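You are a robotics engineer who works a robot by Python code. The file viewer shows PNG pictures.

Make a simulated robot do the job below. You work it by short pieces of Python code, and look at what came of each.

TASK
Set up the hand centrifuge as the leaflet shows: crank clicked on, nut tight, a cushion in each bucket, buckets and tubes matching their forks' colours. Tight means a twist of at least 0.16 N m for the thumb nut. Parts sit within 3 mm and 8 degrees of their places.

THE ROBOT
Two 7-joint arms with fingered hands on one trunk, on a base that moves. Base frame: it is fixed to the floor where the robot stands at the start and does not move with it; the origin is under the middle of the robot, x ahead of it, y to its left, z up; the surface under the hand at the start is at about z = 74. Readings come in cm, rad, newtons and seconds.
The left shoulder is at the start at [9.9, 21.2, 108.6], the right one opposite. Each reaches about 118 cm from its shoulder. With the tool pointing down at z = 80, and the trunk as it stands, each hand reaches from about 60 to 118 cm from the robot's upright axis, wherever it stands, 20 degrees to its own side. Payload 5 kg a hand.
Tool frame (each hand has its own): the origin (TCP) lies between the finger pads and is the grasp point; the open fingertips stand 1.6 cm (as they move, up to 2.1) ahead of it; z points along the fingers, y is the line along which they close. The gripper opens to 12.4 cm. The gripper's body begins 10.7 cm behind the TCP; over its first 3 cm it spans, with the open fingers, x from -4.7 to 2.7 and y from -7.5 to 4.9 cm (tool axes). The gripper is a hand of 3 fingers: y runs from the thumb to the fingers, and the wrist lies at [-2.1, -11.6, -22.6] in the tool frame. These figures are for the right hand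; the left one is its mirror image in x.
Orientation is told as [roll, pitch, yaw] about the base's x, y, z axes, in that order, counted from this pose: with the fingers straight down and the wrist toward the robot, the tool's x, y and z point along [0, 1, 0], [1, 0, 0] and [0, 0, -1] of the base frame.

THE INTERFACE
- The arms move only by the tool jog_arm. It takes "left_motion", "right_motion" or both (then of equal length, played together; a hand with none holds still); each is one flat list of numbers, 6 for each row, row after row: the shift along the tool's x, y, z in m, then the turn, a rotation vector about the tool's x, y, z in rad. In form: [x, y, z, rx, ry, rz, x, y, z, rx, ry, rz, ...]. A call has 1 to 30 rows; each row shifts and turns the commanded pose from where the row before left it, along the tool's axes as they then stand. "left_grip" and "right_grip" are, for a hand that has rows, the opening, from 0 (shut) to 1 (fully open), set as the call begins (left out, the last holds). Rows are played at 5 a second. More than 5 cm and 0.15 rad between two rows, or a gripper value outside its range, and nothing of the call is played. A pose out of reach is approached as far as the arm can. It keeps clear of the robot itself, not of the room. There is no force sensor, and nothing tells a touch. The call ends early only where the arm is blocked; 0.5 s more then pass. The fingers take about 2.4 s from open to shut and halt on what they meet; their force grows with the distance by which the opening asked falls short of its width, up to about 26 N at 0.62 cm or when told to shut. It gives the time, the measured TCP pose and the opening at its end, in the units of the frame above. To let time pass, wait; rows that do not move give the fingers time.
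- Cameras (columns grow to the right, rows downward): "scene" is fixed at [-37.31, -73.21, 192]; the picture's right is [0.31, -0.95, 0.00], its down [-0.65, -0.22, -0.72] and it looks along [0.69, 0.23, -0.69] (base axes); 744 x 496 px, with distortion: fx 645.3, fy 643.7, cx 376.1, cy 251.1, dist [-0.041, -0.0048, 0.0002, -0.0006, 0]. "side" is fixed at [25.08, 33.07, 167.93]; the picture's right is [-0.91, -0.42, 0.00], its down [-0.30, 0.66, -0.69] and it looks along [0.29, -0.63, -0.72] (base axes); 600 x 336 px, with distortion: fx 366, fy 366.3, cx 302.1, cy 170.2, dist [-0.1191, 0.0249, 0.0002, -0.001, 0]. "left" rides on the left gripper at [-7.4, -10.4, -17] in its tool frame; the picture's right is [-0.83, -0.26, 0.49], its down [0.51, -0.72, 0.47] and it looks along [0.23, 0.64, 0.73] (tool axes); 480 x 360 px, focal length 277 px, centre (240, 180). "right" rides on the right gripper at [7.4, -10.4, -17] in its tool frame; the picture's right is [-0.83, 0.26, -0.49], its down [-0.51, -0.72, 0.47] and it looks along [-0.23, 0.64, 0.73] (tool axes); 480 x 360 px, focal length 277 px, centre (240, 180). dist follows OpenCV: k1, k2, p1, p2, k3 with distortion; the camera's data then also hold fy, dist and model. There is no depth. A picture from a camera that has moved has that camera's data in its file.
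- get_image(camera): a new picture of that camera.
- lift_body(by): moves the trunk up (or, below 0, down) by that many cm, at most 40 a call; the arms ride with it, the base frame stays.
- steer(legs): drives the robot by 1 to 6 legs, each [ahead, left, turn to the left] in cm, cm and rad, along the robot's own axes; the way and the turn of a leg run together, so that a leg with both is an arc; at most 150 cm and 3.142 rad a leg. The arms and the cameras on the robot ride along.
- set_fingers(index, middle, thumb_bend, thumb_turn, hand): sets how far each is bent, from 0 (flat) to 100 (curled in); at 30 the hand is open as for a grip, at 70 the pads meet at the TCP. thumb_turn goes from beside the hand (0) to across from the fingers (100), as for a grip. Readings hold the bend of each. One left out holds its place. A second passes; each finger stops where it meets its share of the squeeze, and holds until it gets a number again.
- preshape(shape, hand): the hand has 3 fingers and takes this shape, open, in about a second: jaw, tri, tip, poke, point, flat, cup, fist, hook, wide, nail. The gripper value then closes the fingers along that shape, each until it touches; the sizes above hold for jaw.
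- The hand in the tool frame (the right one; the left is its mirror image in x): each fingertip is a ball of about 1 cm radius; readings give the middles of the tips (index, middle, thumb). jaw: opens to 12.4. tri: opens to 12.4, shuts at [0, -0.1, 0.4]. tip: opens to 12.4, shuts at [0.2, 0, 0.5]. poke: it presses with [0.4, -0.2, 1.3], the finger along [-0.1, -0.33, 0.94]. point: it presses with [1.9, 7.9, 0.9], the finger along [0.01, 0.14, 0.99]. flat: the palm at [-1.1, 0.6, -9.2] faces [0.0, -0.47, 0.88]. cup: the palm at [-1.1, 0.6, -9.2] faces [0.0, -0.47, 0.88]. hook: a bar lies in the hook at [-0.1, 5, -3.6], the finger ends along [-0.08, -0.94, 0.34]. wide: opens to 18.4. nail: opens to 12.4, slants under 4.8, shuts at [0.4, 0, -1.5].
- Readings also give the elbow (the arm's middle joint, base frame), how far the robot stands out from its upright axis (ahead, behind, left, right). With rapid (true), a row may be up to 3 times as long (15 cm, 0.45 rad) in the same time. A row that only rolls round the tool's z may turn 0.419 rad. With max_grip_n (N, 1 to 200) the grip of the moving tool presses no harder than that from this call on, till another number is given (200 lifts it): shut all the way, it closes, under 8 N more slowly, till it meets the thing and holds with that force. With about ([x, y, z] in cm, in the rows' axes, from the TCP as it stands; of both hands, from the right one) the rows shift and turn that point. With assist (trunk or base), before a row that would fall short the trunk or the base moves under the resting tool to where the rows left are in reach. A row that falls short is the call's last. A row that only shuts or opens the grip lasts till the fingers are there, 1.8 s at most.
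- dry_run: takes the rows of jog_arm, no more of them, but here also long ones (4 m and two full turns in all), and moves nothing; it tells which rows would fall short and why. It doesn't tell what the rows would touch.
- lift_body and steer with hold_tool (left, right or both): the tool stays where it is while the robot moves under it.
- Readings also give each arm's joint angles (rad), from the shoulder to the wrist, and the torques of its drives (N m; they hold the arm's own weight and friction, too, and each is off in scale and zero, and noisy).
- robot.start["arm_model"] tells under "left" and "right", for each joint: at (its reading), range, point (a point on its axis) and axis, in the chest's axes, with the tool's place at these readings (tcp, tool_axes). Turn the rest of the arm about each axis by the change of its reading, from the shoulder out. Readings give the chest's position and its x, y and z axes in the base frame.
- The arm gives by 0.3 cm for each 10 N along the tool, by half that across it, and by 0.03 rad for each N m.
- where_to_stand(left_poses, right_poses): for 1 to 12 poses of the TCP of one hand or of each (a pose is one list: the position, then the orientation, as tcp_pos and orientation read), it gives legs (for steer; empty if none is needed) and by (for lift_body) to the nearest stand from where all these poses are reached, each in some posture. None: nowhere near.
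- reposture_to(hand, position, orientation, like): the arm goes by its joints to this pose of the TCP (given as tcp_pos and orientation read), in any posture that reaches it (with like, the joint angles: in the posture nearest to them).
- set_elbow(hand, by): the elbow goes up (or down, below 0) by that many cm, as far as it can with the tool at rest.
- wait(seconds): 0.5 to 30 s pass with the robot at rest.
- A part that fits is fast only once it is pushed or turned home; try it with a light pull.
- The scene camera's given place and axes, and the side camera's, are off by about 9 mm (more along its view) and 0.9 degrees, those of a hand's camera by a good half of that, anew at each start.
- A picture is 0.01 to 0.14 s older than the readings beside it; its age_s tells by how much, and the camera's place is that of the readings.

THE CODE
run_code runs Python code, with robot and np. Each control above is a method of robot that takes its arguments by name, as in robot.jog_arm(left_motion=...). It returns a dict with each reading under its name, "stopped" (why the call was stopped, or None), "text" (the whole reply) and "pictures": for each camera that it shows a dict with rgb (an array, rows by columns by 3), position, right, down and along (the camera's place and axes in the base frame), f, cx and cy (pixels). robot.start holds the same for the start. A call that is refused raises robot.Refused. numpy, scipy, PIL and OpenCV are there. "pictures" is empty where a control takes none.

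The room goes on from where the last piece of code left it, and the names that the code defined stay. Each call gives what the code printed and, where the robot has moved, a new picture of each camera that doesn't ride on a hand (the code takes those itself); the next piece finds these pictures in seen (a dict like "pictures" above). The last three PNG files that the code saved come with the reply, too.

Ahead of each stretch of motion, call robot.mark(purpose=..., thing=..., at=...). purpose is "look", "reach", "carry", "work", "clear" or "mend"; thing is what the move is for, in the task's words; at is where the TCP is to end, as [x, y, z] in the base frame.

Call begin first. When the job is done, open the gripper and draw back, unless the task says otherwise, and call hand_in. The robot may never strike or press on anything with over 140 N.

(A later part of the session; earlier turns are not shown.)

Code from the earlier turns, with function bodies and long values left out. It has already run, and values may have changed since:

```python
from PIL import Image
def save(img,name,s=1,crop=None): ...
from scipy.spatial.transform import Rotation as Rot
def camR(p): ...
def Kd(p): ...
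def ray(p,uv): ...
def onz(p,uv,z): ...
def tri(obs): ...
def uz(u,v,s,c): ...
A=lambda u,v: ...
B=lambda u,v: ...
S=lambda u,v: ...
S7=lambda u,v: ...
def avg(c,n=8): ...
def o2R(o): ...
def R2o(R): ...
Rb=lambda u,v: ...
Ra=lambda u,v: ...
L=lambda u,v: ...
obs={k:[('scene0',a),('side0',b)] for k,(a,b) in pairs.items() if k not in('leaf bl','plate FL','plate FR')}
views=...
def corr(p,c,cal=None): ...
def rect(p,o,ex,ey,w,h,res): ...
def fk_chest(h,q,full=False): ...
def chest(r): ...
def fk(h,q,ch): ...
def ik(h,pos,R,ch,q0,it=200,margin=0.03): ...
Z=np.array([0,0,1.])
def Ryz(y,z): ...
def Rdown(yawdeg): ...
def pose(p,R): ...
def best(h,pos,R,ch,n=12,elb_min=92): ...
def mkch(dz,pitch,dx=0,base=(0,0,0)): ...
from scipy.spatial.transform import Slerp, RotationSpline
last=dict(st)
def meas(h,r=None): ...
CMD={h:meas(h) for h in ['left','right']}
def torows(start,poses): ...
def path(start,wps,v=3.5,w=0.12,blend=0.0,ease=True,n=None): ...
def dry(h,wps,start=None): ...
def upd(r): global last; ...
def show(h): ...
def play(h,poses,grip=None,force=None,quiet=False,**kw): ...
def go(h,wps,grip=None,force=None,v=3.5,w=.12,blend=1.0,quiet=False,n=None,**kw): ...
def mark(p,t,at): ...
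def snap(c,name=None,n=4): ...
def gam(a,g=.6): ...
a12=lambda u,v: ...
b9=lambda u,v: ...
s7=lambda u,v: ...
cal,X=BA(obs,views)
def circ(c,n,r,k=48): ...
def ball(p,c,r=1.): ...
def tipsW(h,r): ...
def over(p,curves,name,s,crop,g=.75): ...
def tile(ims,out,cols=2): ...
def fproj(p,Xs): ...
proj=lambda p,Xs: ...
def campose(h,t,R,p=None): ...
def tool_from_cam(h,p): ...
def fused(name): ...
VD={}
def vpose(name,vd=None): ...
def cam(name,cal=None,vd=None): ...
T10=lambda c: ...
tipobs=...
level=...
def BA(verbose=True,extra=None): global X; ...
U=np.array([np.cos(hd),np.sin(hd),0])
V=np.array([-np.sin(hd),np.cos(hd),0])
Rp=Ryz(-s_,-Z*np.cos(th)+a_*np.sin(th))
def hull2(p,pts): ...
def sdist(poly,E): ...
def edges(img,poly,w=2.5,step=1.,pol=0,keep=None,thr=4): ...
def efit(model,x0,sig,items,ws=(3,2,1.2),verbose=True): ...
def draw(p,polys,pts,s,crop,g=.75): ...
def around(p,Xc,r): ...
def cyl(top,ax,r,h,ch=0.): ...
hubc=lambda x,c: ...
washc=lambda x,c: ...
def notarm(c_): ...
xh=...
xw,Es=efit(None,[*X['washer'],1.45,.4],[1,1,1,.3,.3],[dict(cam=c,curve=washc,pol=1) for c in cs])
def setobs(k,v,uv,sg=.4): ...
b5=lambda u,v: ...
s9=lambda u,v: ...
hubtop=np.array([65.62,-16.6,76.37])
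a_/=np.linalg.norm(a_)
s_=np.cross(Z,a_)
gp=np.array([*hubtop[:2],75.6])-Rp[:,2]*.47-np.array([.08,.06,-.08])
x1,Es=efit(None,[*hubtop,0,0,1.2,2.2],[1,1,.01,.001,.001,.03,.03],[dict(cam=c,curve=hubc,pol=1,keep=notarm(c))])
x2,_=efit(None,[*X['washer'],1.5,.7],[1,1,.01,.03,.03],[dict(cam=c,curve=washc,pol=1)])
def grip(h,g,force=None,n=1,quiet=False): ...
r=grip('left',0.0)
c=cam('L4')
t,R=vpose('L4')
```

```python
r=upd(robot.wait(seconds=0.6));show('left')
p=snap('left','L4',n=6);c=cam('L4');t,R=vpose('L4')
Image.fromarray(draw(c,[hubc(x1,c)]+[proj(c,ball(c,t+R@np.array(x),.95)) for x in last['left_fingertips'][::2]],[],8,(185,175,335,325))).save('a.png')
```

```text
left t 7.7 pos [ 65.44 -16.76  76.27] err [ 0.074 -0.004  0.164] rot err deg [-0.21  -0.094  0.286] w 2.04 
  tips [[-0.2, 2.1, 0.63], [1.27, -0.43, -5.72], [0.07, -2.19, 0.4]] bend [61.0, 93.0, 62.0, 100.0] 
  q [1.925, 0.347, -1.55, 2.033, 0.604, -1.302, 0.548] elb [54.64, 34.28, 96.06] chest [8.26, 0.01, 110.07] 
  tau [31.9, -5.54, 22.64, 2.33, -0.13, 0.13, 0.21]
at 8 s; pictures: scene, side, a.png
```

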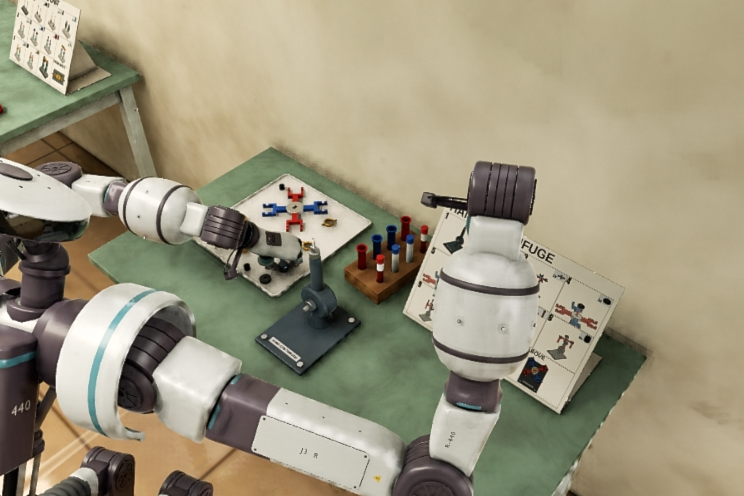

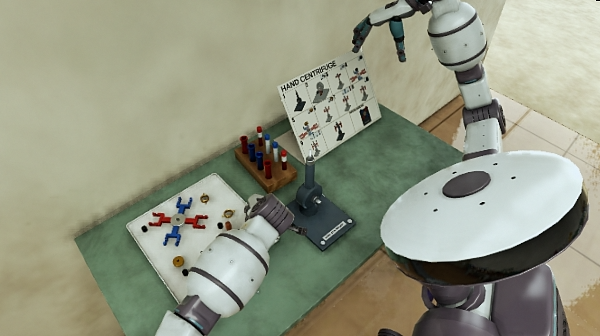

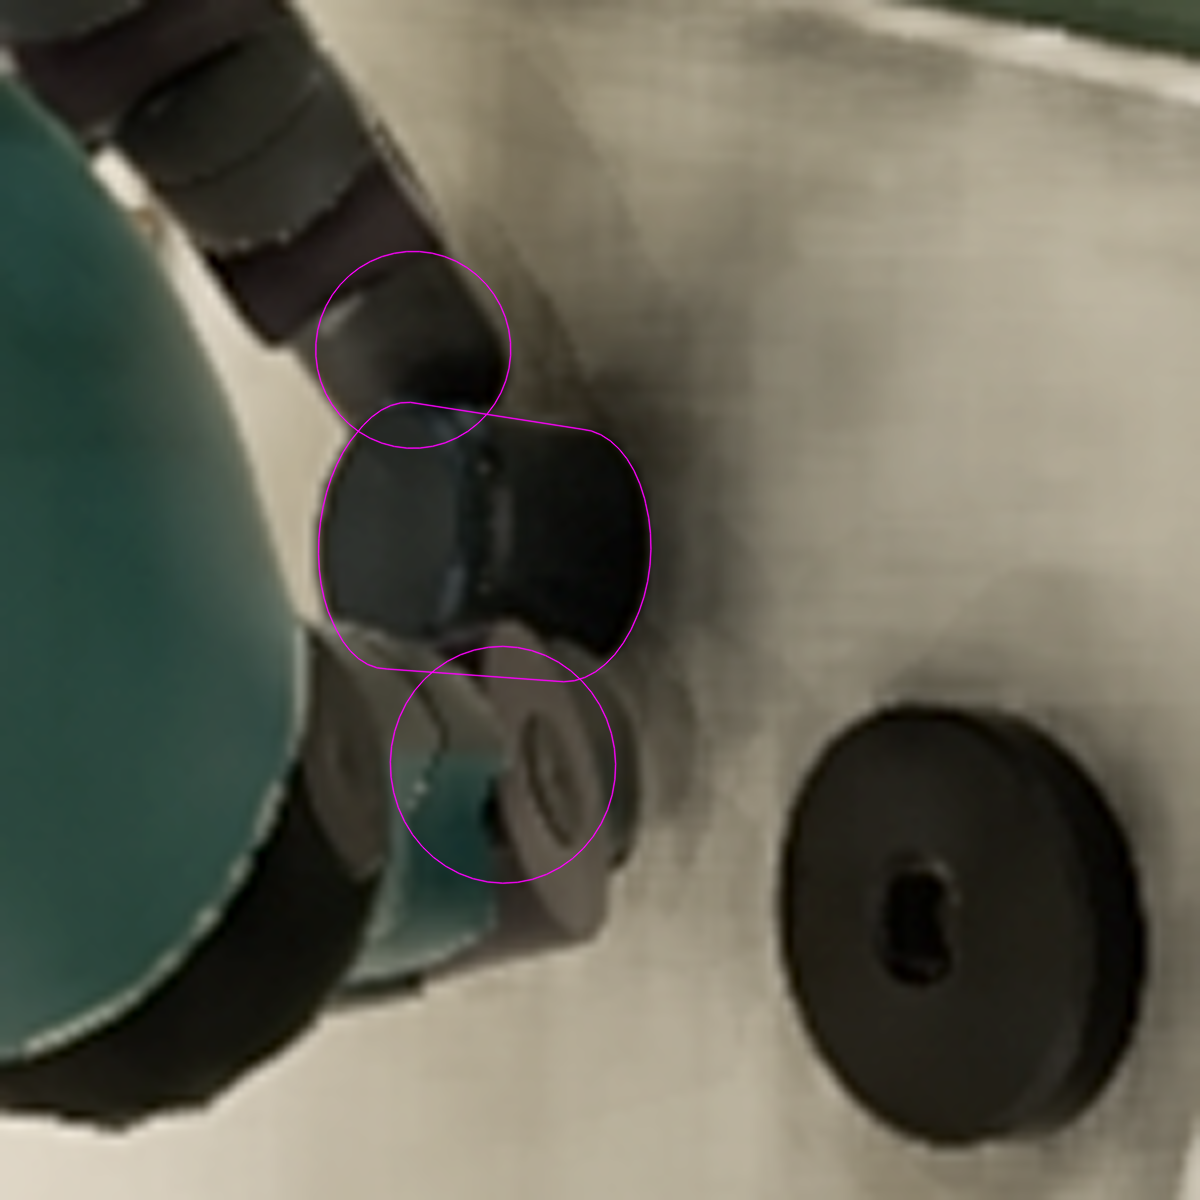

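```python
t,R=vpose('L4')
hubtop=x1[:3].copy()
Rc=np.array([a_,s_,Z]).T       # crank frame: arm, side, knob; origin hub top
HELD=(R.T@(hubtop-t),R.T@Rc);print(HELD)
SP=np.array([52.3,-31.66,0]);zs=82.6
def segd(Pn,a,b):
    d=b-a;tt=np.clip((Pn-a)@d/(d@d),0,1);return np.linalg.norm(Pn-a-tt[:,None]*d,axis=1)
def line(a,b,r,n=6): return [np.r_[np.array(a)+(np.array(b)-np.array(a))*k/(n-1),r] for k in range(n)]
def handS(h,half=2.5):
    s=line([0,half+1,.5],[-.6,half+3.5,-4],1.1,4)+line([-.6,half+3.5,-4],[-.8,3.5,-10],1.5,4)+line([0,-half-1,.5],[0,-half-3,-4],1.2,4)+line([0,-half-3,-4],[0,-5.5,-11],1.9,4)
    s+=line([1.6,3,-10],[1.6,3,-5],1.3,3)+line([1,2,-11],[2,-8,-18],4,4)+[np.r_[2.1,-11.6,-22.6,6.5]]+line([-7.4,-10.4,-17],[0,-12,-19],2,4)
    s=np.array(s)
    if h=='right': s[:,0]*=-1
    return s
OBST={'column':(SP+Z*76,SP+Z*97.5,1.8),'stud':(SP+Z*97,SP+Z*101,.5),'housing':(SP+Z*zs-U*.1,SP+Z*zs+U*.1,4.2),'shaft':(SP+Z*zs,SP+Z*zs-U*4.5,1.0)}
for k in ['bR1','bB1','bB2','bR2','tR1','tB1','tB2','tR2']: OBST[k]=(X[k]-Z*.5,X[k]-Z*8,1.2)
def clear(h,poses,held=None,half=2.5,skip=()):
    out={}
    for nm,Sx in [('hand',handS(h,half))]+([('held',np.array(held))] if held is not None else []):
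        for i,(p,R) in enumerate(poses):
            W=Sx[:,:3]@R.T+p
            ds={k:(segd(W,a,b)-r-Sx[:,3]).min() for k,(a,b,r) in OBST.items() if k not in skip};ds['table']=(W[:,2]-Sx[:,3]).min()-74.2
            for k,d in ds.items():
                if d<out.get((nm,k),(1e9,))[0]: out[(nm,k)]=(round(float(d),1),i)
    return sorted([(v,k) for k,v in out.items()])[:6]
cS=np.array(line([0,0,-1.1],[6,0,-.6],1.2)+line([6,0,0],[6,0,3],1.,3));cS[:,:3]=cS[:,:3]@HELD[1].T+HELD[0]
Rcf=np.array([-V,Z,-U]).T
def toolfor(pos,Robj,held=None):
    held=held or HELD;Rt=Robj@held[1].T;return np.array(pos)-Rt@held[0],Rt
tipS=SP+Z*zs-U*4.6
pre=toolfor(tipS-U*(2.2+2.0),Rcf)
p0,R0_=CMD['left'];sl=Slerp([0,1],Rot.from_matrix([R0_,pre[1]]))
wps=[(p0+Z*5,R0_),(np.array([52,-14,86.]),sl(.35).as_matrix()),(pre[0]-U*3+V*5+Z*2,sl(.85).as_matrix()),pre]
ps_=path(CMD['left'],wps,3.5,.12,1.5);print(len(ps_),clear('left',ps_[2:],cS))
r=robot.dry_run(left_motion=[float(x) for x in torows(CMD['left'],ps_).ravel()]);print(r['text']);print(pre)
```

```text
(array([0.357, 0.105, 0.056]), array([[ 0.907, -0.001,  0.421],
       [-0.003, -1.   ,  0.003],
       [ 0.421, -0.004, -0.907]]))
25 [((1.0, 22), ('hand', 'table')), ((1.0, 22), ('held', 'shaft')), ((2.2, 22), ('held', 'housing')), ((3.0, 22), ('hand', 'shaft')), ((3.5, 22), ('hand', 'housing')), ((4.7, 15), ('held', 'column'))]
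every row is in reach
left fingertips at the last pose, as now bent (base frame): [[45.0, -28.2, 80.7], [39.7, -24.5, 83.1], [44.8, -28.2, 84.9]]
(array([ 44.463, -27.866,  82.705]), array([[-0.749, -0.002,  0.663],
       [-0.663,  0.004, -0.749],
       [-0.001, -1.   , -0.004]]))
at 8 s; pictures: scene, side
```

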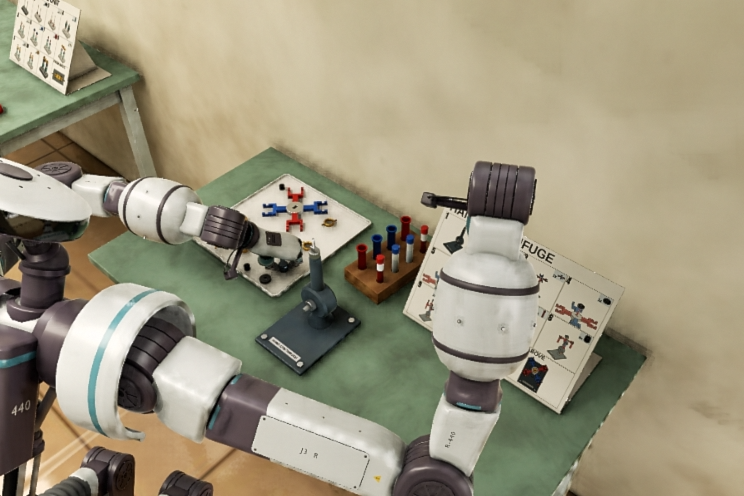

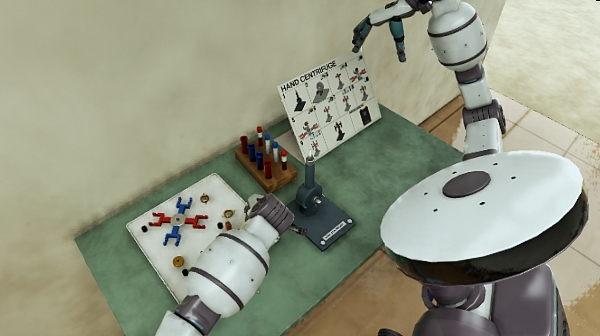

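```python
mark('carry','crank',pre[0]+U*3.5)
r=play('left',ps_)
p=snap('left','L5',n=8);c=cam('L5');t,R=vpose('L5')
hubw=t+R@HELD[0];kw=R@HELD[1][:,2]
over(c,[circ(hubw,kw,1.2),circ(hubw-2.2*kw,kw,1.2),circ(tipS,U,.45),circ(SP+Z*zs-U*2.2,U,3.5)],'a.png',3,(0,0,480,360))
```

```text
left t 13.3 pos [ 44.44 -27.91  82.71] err [-0.023 -0.044  0.005] rot err deg [-0.056 -0.16   0.015] w 1.55 
  tips [[-0.31, 1.53, 0.52], [1.28, -0.32, -7.14], [-0.02, -1.99, 0.29]] bend [65.0, 100.0, 63.0, 100.0] 
  q [2.274, -0.037, -2.011, 2.386, 0.346, -1.393, -1.265] elb [57.45, 16.34, 110.53] chest [8.32, 0.03, 109.72] 
  tau [28.25, -4.23, 20.87, 1.44, -1.34, -0.85, -0.07]
at 13 s; pictures: scene, side, a.png
```

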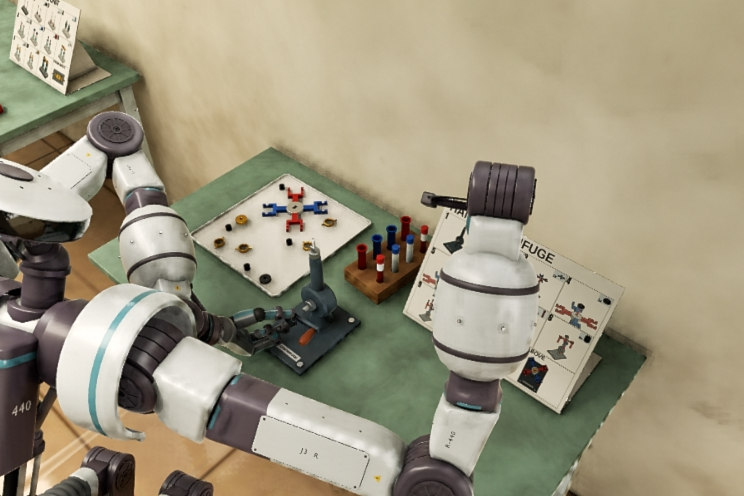

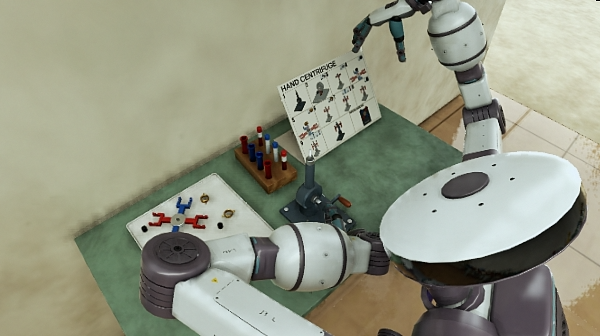

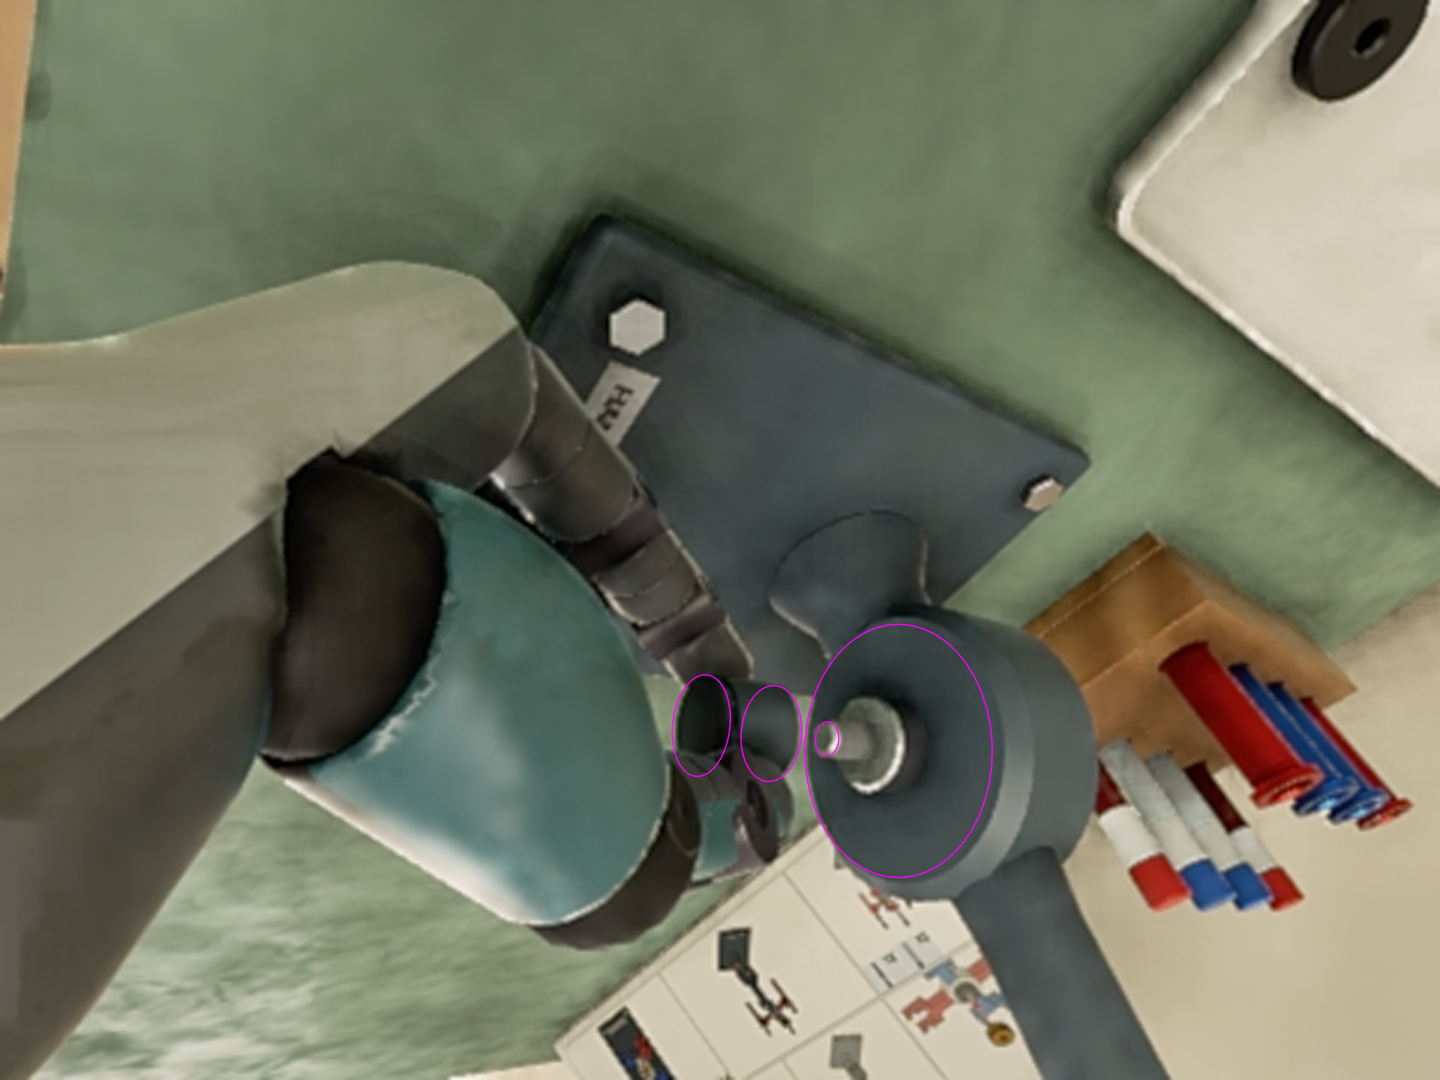

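```python
def crankcurves(top,Rc):
    a,s,k=Rc.T
    arm=np.array([top+a*x+s*y-k*z for x,y,z in [(1.1,.55,.3),(6.5,.55,.3),(6.5,-.55,.3),(1.1,-.55,.3)]])
    return [circ(top,k,1.2),circ(top-2.2*k,k,1.2),arm,np.array([top+6*a,top+6*a+3.3*k])]
cv_=crankcurves(hubw,R@HELD[1])
over(c,[ball(c,t+R@np.array(x),.95) for x in last['left_fingertips'][::2]]+cv_[:2],'a.png',11,(205,195,335,305),g=.6)
ps1=snap('scene','scene5');ps2=snap('side','side5')
ims=[]
for v in ['scene5','side5']:
    q=cam(v);ims+= [over(q,cv_,None,10,around(q,hubw-2*V,35),g=.6),over(q,[],None,10,around(q,hubw-2*V,35),g=.6)]
tile(ims,'b.png')
```

```text
at 13 s; pictures: a.png, b.png
```

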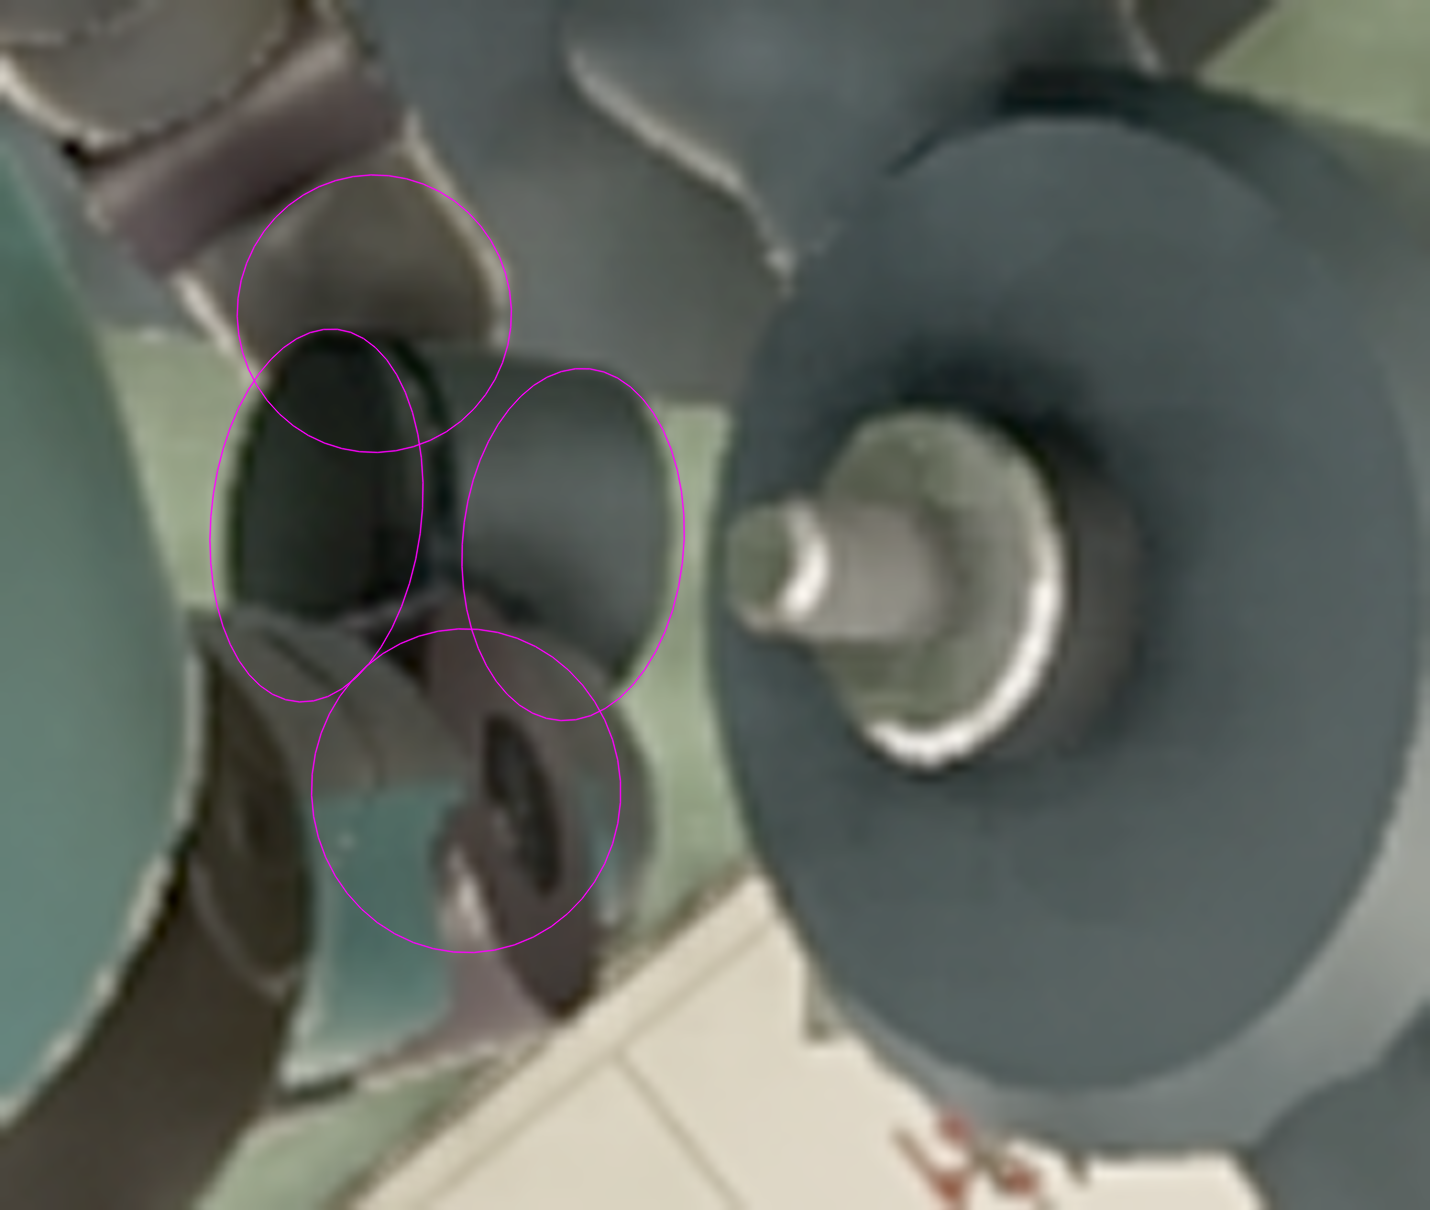

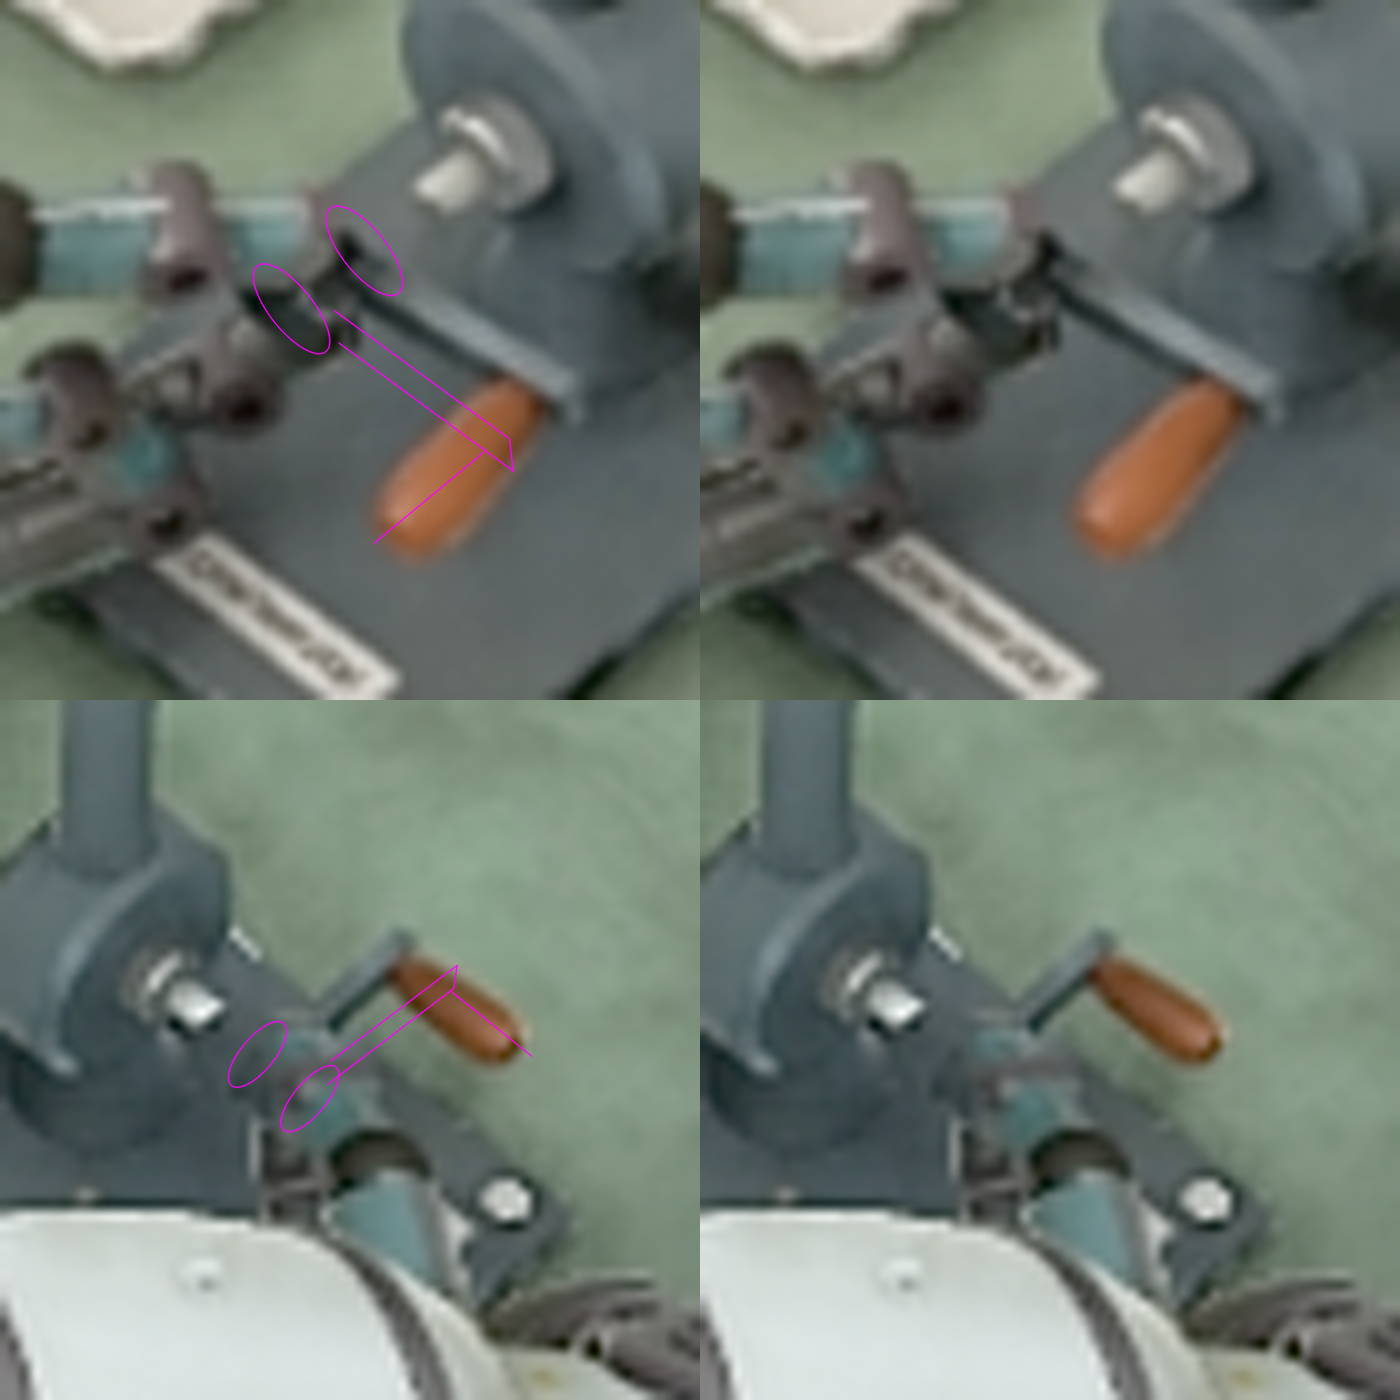

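```python
c=cam('L5')
ims=[over(c,[X[k]],None,10,around(c,X[k],22),g=.8) for k in ['boltFL','boltBL','washer','bR1','tR1','leaf BR']]
print([around(c,X[k],22) for k in ['boltFL','boltBL','washer','bR1','tR1','leaf BR']])
tile(ims,'a.png',3)
Rc0=np.array([a_,s_,Z]).T
ims=[]
for v,rr,sc in [('scene0',25,13),('side0',25,13),('L1',40,8),('L3',40,8)]:
    q=cam(v);ims.append(over(q,crankcurves(hubtop,Rc0),None,sc,around(q,hubtop+a_*3,rr),g=.6))
tile(ims,'b.png')
```

```text
[(190, 84, 234, 128), (326, 142, 370, 186), (433, -11, 477, 33), (408, 241, 452, 285), (368, 278, 412, 322), (162, 324, 206, 368)]
at 13 s; pictures: a.png, b.png
```

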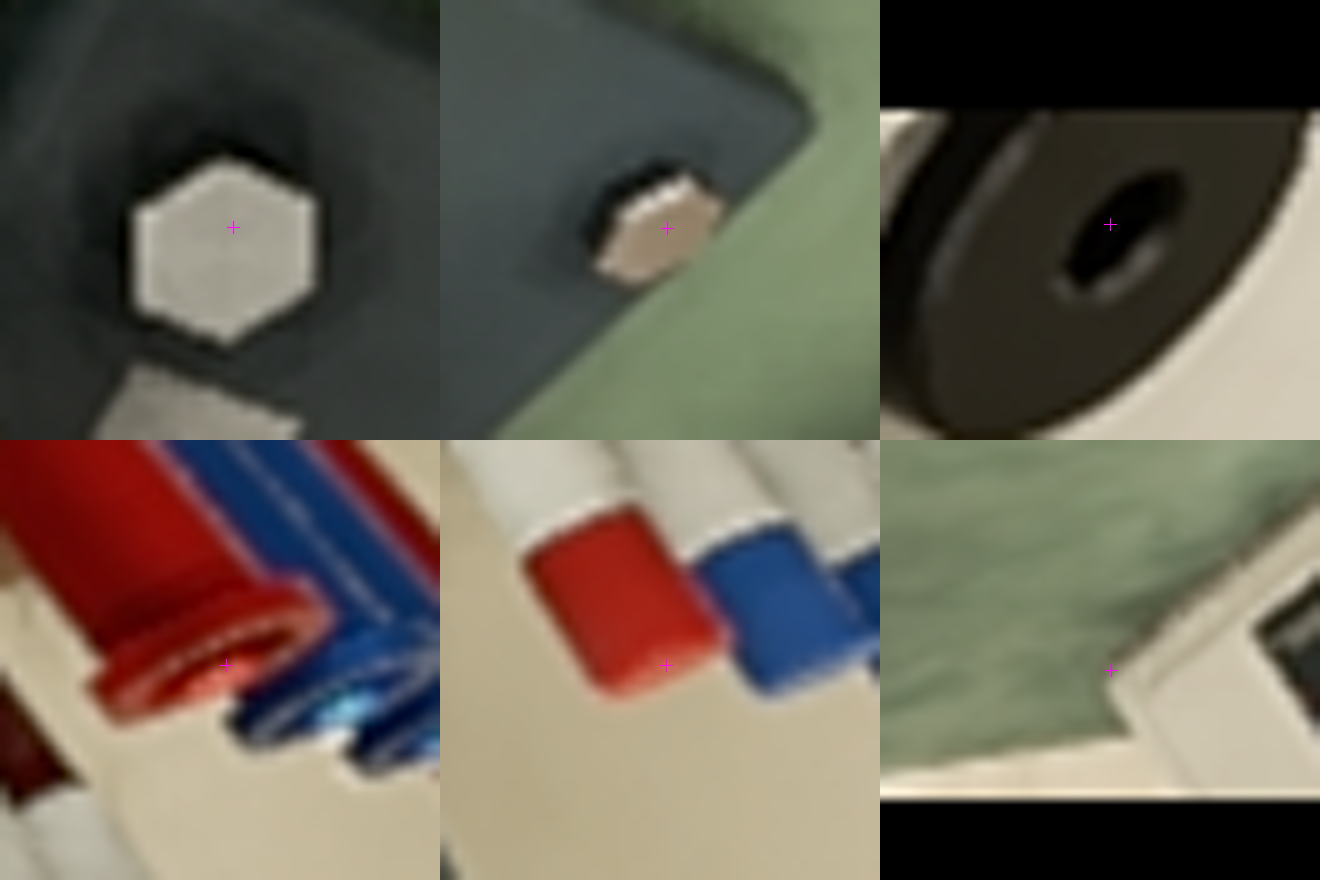

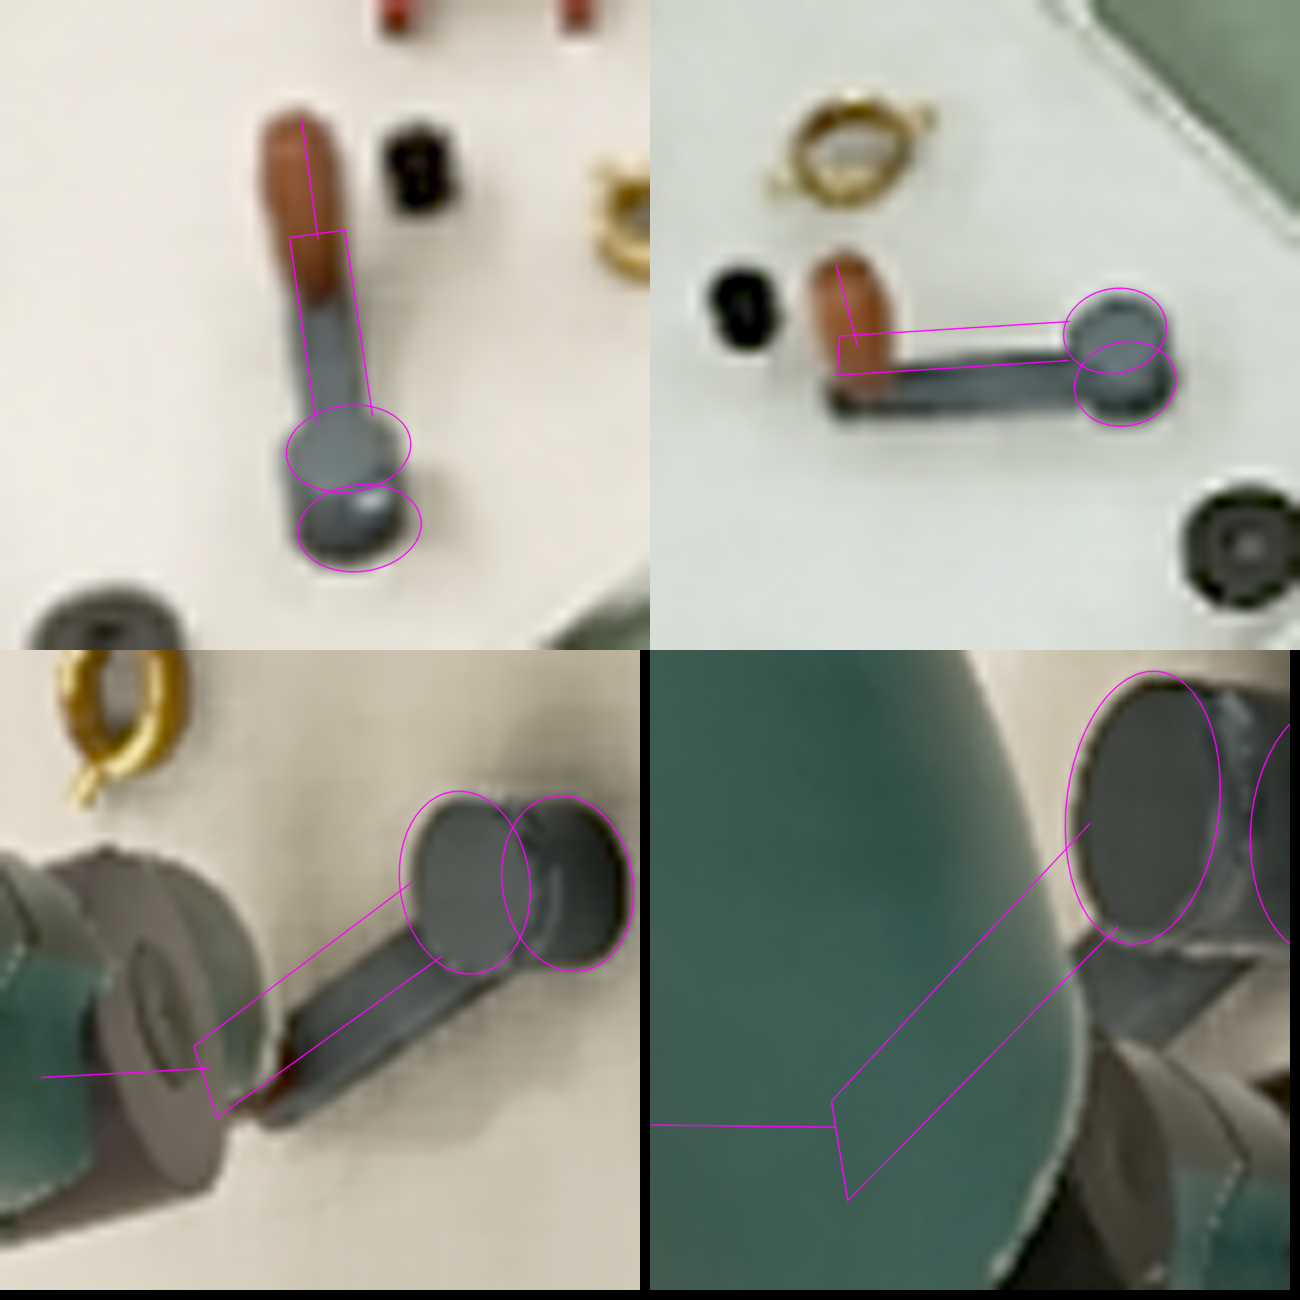

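```python
for k,uv,cr in [('boltFL',(225,250),(190,84)),('boltBL',(220,238),(326,142)),('washer',(242,238),(433,-11)),('bR1',(222,227),(408,241)),('tR1',(223,223),(368,278)),('leaf BR',(227,245),(162,324))]: setobs(k,'L5',uz(*uv,10,cr),.4 if 'leaf' not in k else .8)
obs.pop('crank shaft tip')
facec=lambda x,c:proj(c,circ(x[:3],-U,x[3],96))
for it in range(2):
    cs=[cam('L1'),cam('L5')]
    xf,Es=efit(None,[*(SP+Z*zs-U*2.2),3.5] if it==0 else xf,[.5,.5,.5,.2],[dict(cam=c,curve=facec,img=gam(c['rgb'],.6),thr=6) for c in cs],ws=(5,3,2,1.2))
    for v,c in zip(['L1','L5'],cs):
        x1,_=efit(None,xf,[.5,.5,.5,.002],[dict(cam=c,curve=facec,img=gam(c['rgb'],.6),thr=6)],ws=(2,1.2),verbose=False);setobs('face',v,proj(c,x1[:3])[0],.3)
    s=BA(verbose=['face','crank hub','washer','spindle tip','boltFL','boltBL','bR1'])
cs=[cam('L1'),cam('L5')]
xf,Es=efit(None,xf,[.5,.5,.5,.2],[dict(cam=c,curve=facec,img=gam(c['rgb'],.6),thr=6) for c in cs],ws=(2,1.2))
def sq(c0,h): return np.array([c0+V*a*h+Z*b*h for a,b in [(1,1),(1,-1),(-1,-1),(-1,1),(1,1)]])
F=xf[:3]
ims=[draw(c,[facec(xf,c)]+[proj(c,q) for q in [circ(F-U*.8,U,1.2),sq(F-U*.8,.4),sq(F-U*2.2,.4),circ(F-U*2.4,U,.3)]],[E],7,around(c,F-U*.5,55),g=.6) for c,E in zip(cs,Es)]
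tile(ims,'a.png')
print('face rel. to spindle',(F-X['spindle tip'])@np.array([U,V,Z]).T)
```

```text
fit [ 50.58  -30.922  82.513   3.701] 
 sd [0.004 0.008 0.006 0.003] n [165, 225] med res 0.1704083984639269
scene [0.783 0.072 1.153] [-0.414  0.438  0.511] sd [0.37  0.333 0.266] [0.122 0.137 0.105]
side [-0.416  0.378 -1.234] [-0.346  0.346  0.114] sd [0.342 0.362 0.183] [0.176 0.167 0.085]
left [-0.211  0.08   0.844] [ 0.351 -0.061  0.401] sd [0.045 0.05  0.082] [0.1   0.089 0.1  ]
right [0.11  0.148 0.15 ] [-0.42   0.357 -0.218] sd [0.112 0.091 0.224] [0.168 0.195 0.144]
spindle tip [ 52.314 -31.68  101.028] sd [0.11 0.09 0.14] [[-0.0, 0.0], [0.2, -0.0]]
boltFL [ 43.356 -21.422  75.719] sd [0.06 0.08 0.11] [[0.1, 0.2], [0.1, 0.1], [0.1, -0.0]]
washer [ 60.615 -13.66   75.176] sd [0.09 0.04 0.12] [[-0.1, -0.1], [0.1, -0.4], [-0.0, 0.1], [-0.1, 0.0], [-0.0, 0.0], [-0.5, -0.0]]
crank hub [ 65.443 -16.55   76.582] sd [0.11 0.04 0.11] [[-0.2, -0.3], [-0.2, -0.8], [0.1, -0.0], [0.0, 0.0], [0.0, 0.0]]
bR1 [ 69.101 -36.278  84.506] sd [0.09 0.07 0.07] [[0.0, 0.3], [-0.2, 0.5], [0.1, 0.1], [-0.0, -0.0], [-0.1, 0.0], [-0.0, 0.0]]
boltBL [ 58.622 -28.033  75.7  ] sd [0.09 0.08 0.11] [[0.0, -0.1], [0.3, -0.2], [-0.0, -0.2], [0.5, -0.3]]
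face [ 50.548 -30.868  82.54 ] sd [0.08 0.1  0.09] [[0.0, -0.0], [0.0, -0.0]]
tips [[0.1, 0.1], [-0.3, -0.2], [-0.5, 0.1], [0.4, -0.4], [0.8, -0.5], [0.0, 0.5], [0.3, 0.2], [0.2, -0.3], [0.5, 0.0], [0.3, 0.3], [0.7, 0.6]]
cost 65.7535574415939 dof 168
fit [ 50.523 -30.827  82.566   3.686] 
 sd [0.004 0.006 0.006 0.003] n [212, 225] med res 0.19234449000735107
scene [0.783 0.072 1.153] [-0.414  0.438  0.511] sd [0.37  0.333 0.266] [0.122 0.137 0.105]
side [-0.416  0.378 -1.234] [-0.346  0.346  0.114] sd [0.342 0.362 0.183] [0.176 0.167 0.085]
left [-0.211  0.08   0.844] [ 0.35  -0.062  0.401] sd [0.045 0.05  0.082] [0.1   0.089 0.1  ]
right [0.11  0.148 0.15 ] [-0.42   0.357 -0.218] sd [0.112 0.091 0.224] [0.168 0.195 0.144]
spindle tip [ 52.314 -31.68  101.028] sd [0.11 0.09 0.14] [[-0.0, 0.0], [0.2, -0.0]]
boltFL [ 43.356 -21.422  75.719] sd [0.06 0.08 0.11] [[0.1, 0.2], [0.1, 0.1], [0.1, -0.0]]
washer [ 60.615 -13.66   75.176] sd [0.09 0.04 0.12] [[-0.1, -0.1], [0.1, -0.4], [-0.0, 0.1], [-0.1, 0.1], [-0.0, 0.0], [-0.5, -0.0]]
crank hub [ 65.443 -16.55   76.582] sd [0.11 0.04 0.11] [[-0.2, -0.3], [-0.2, -0.8], [0.1, -0.0], [0.0, 0.0], [0.0, 0.0]]
bR1 [ 69.101 -36.278  84.506] sd [0.09 0.07 0.07] [[0.0, 0.3], [-0.2, 0.5], [0.1, 0.1], [-0.0, -0.0], [-0.1, 0.0], [-0.0, 0.0]]
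boltBL [ 58.622 -28.033  75.7  ] sd [0.09 0.08 0.11] [[0.0, -0.1], [0.3, -0.2], [-0.0, -0.2], [0.5, -0.3]]
face [ 50.549 -30.869  82.539] sd [0.08 0.1  0.09] [[0.0, -0.0], [0.0, -0.0]]
tips [[0.1, 0.1], [-0.3, -0.2], [-0.5, 0.1], [0.4, -0.4], [0.8, -0.5], [0.0, 0.5], [0.3, 0.2], [0.2, -0.3], [0.5, 0.0], [0.3, 0.3], [0.7, 0.6]]
cost 65.75668073692935 dof 168
fit [ 50.523 -30.827  82.566   3.686] 
 sd [0.004 0.006 0.006 0.003] n [212, 225] med res 0.18855355041803776
face rel. to spindle [ -1.983   0.067 -18.462]
at 13 s; pictures: a.png
```

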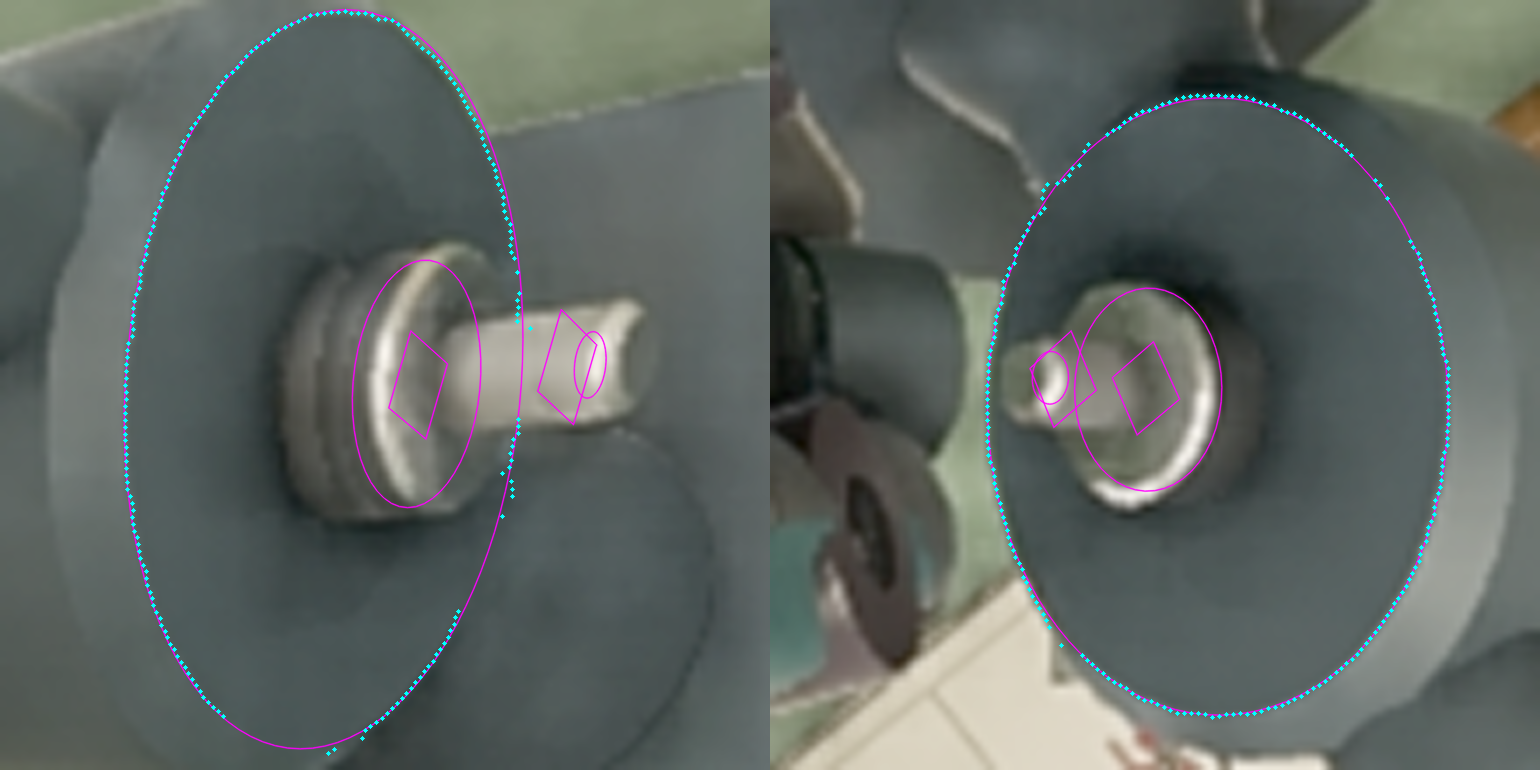

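```python
F=X['face'].copy();print(F)
def stretch(a,lo,hi): return np.clip((a.astype(float)-lo)/(hi-lo)*255,0,255).astype(np.uint8)
p=snap('left',None,n=20);views['L5']=(views['L5'][0],p,views['L5'][2])
ims=[]
for v in ['L1','L5']:
    c=dict(cam(v));cr=around(c,F-U*2,22)
    c['rgb']=stretch(c['rgb'],30,200)
    ims.append(over(c,[],None,16,cr,g=1))
    ims.append(over(c,[circ(F-U*1.0,U,1.3),circ(F-U*1.0,U,.5),circ(F-U*2.7,U,.5),circ(F-U*2.85,U,.35)],None,16,cr,g=1))
tile(ims,'a.png')
```

```text
[ 50.549 -30.869  82.539]
at 13 s; pictures: a.png
```

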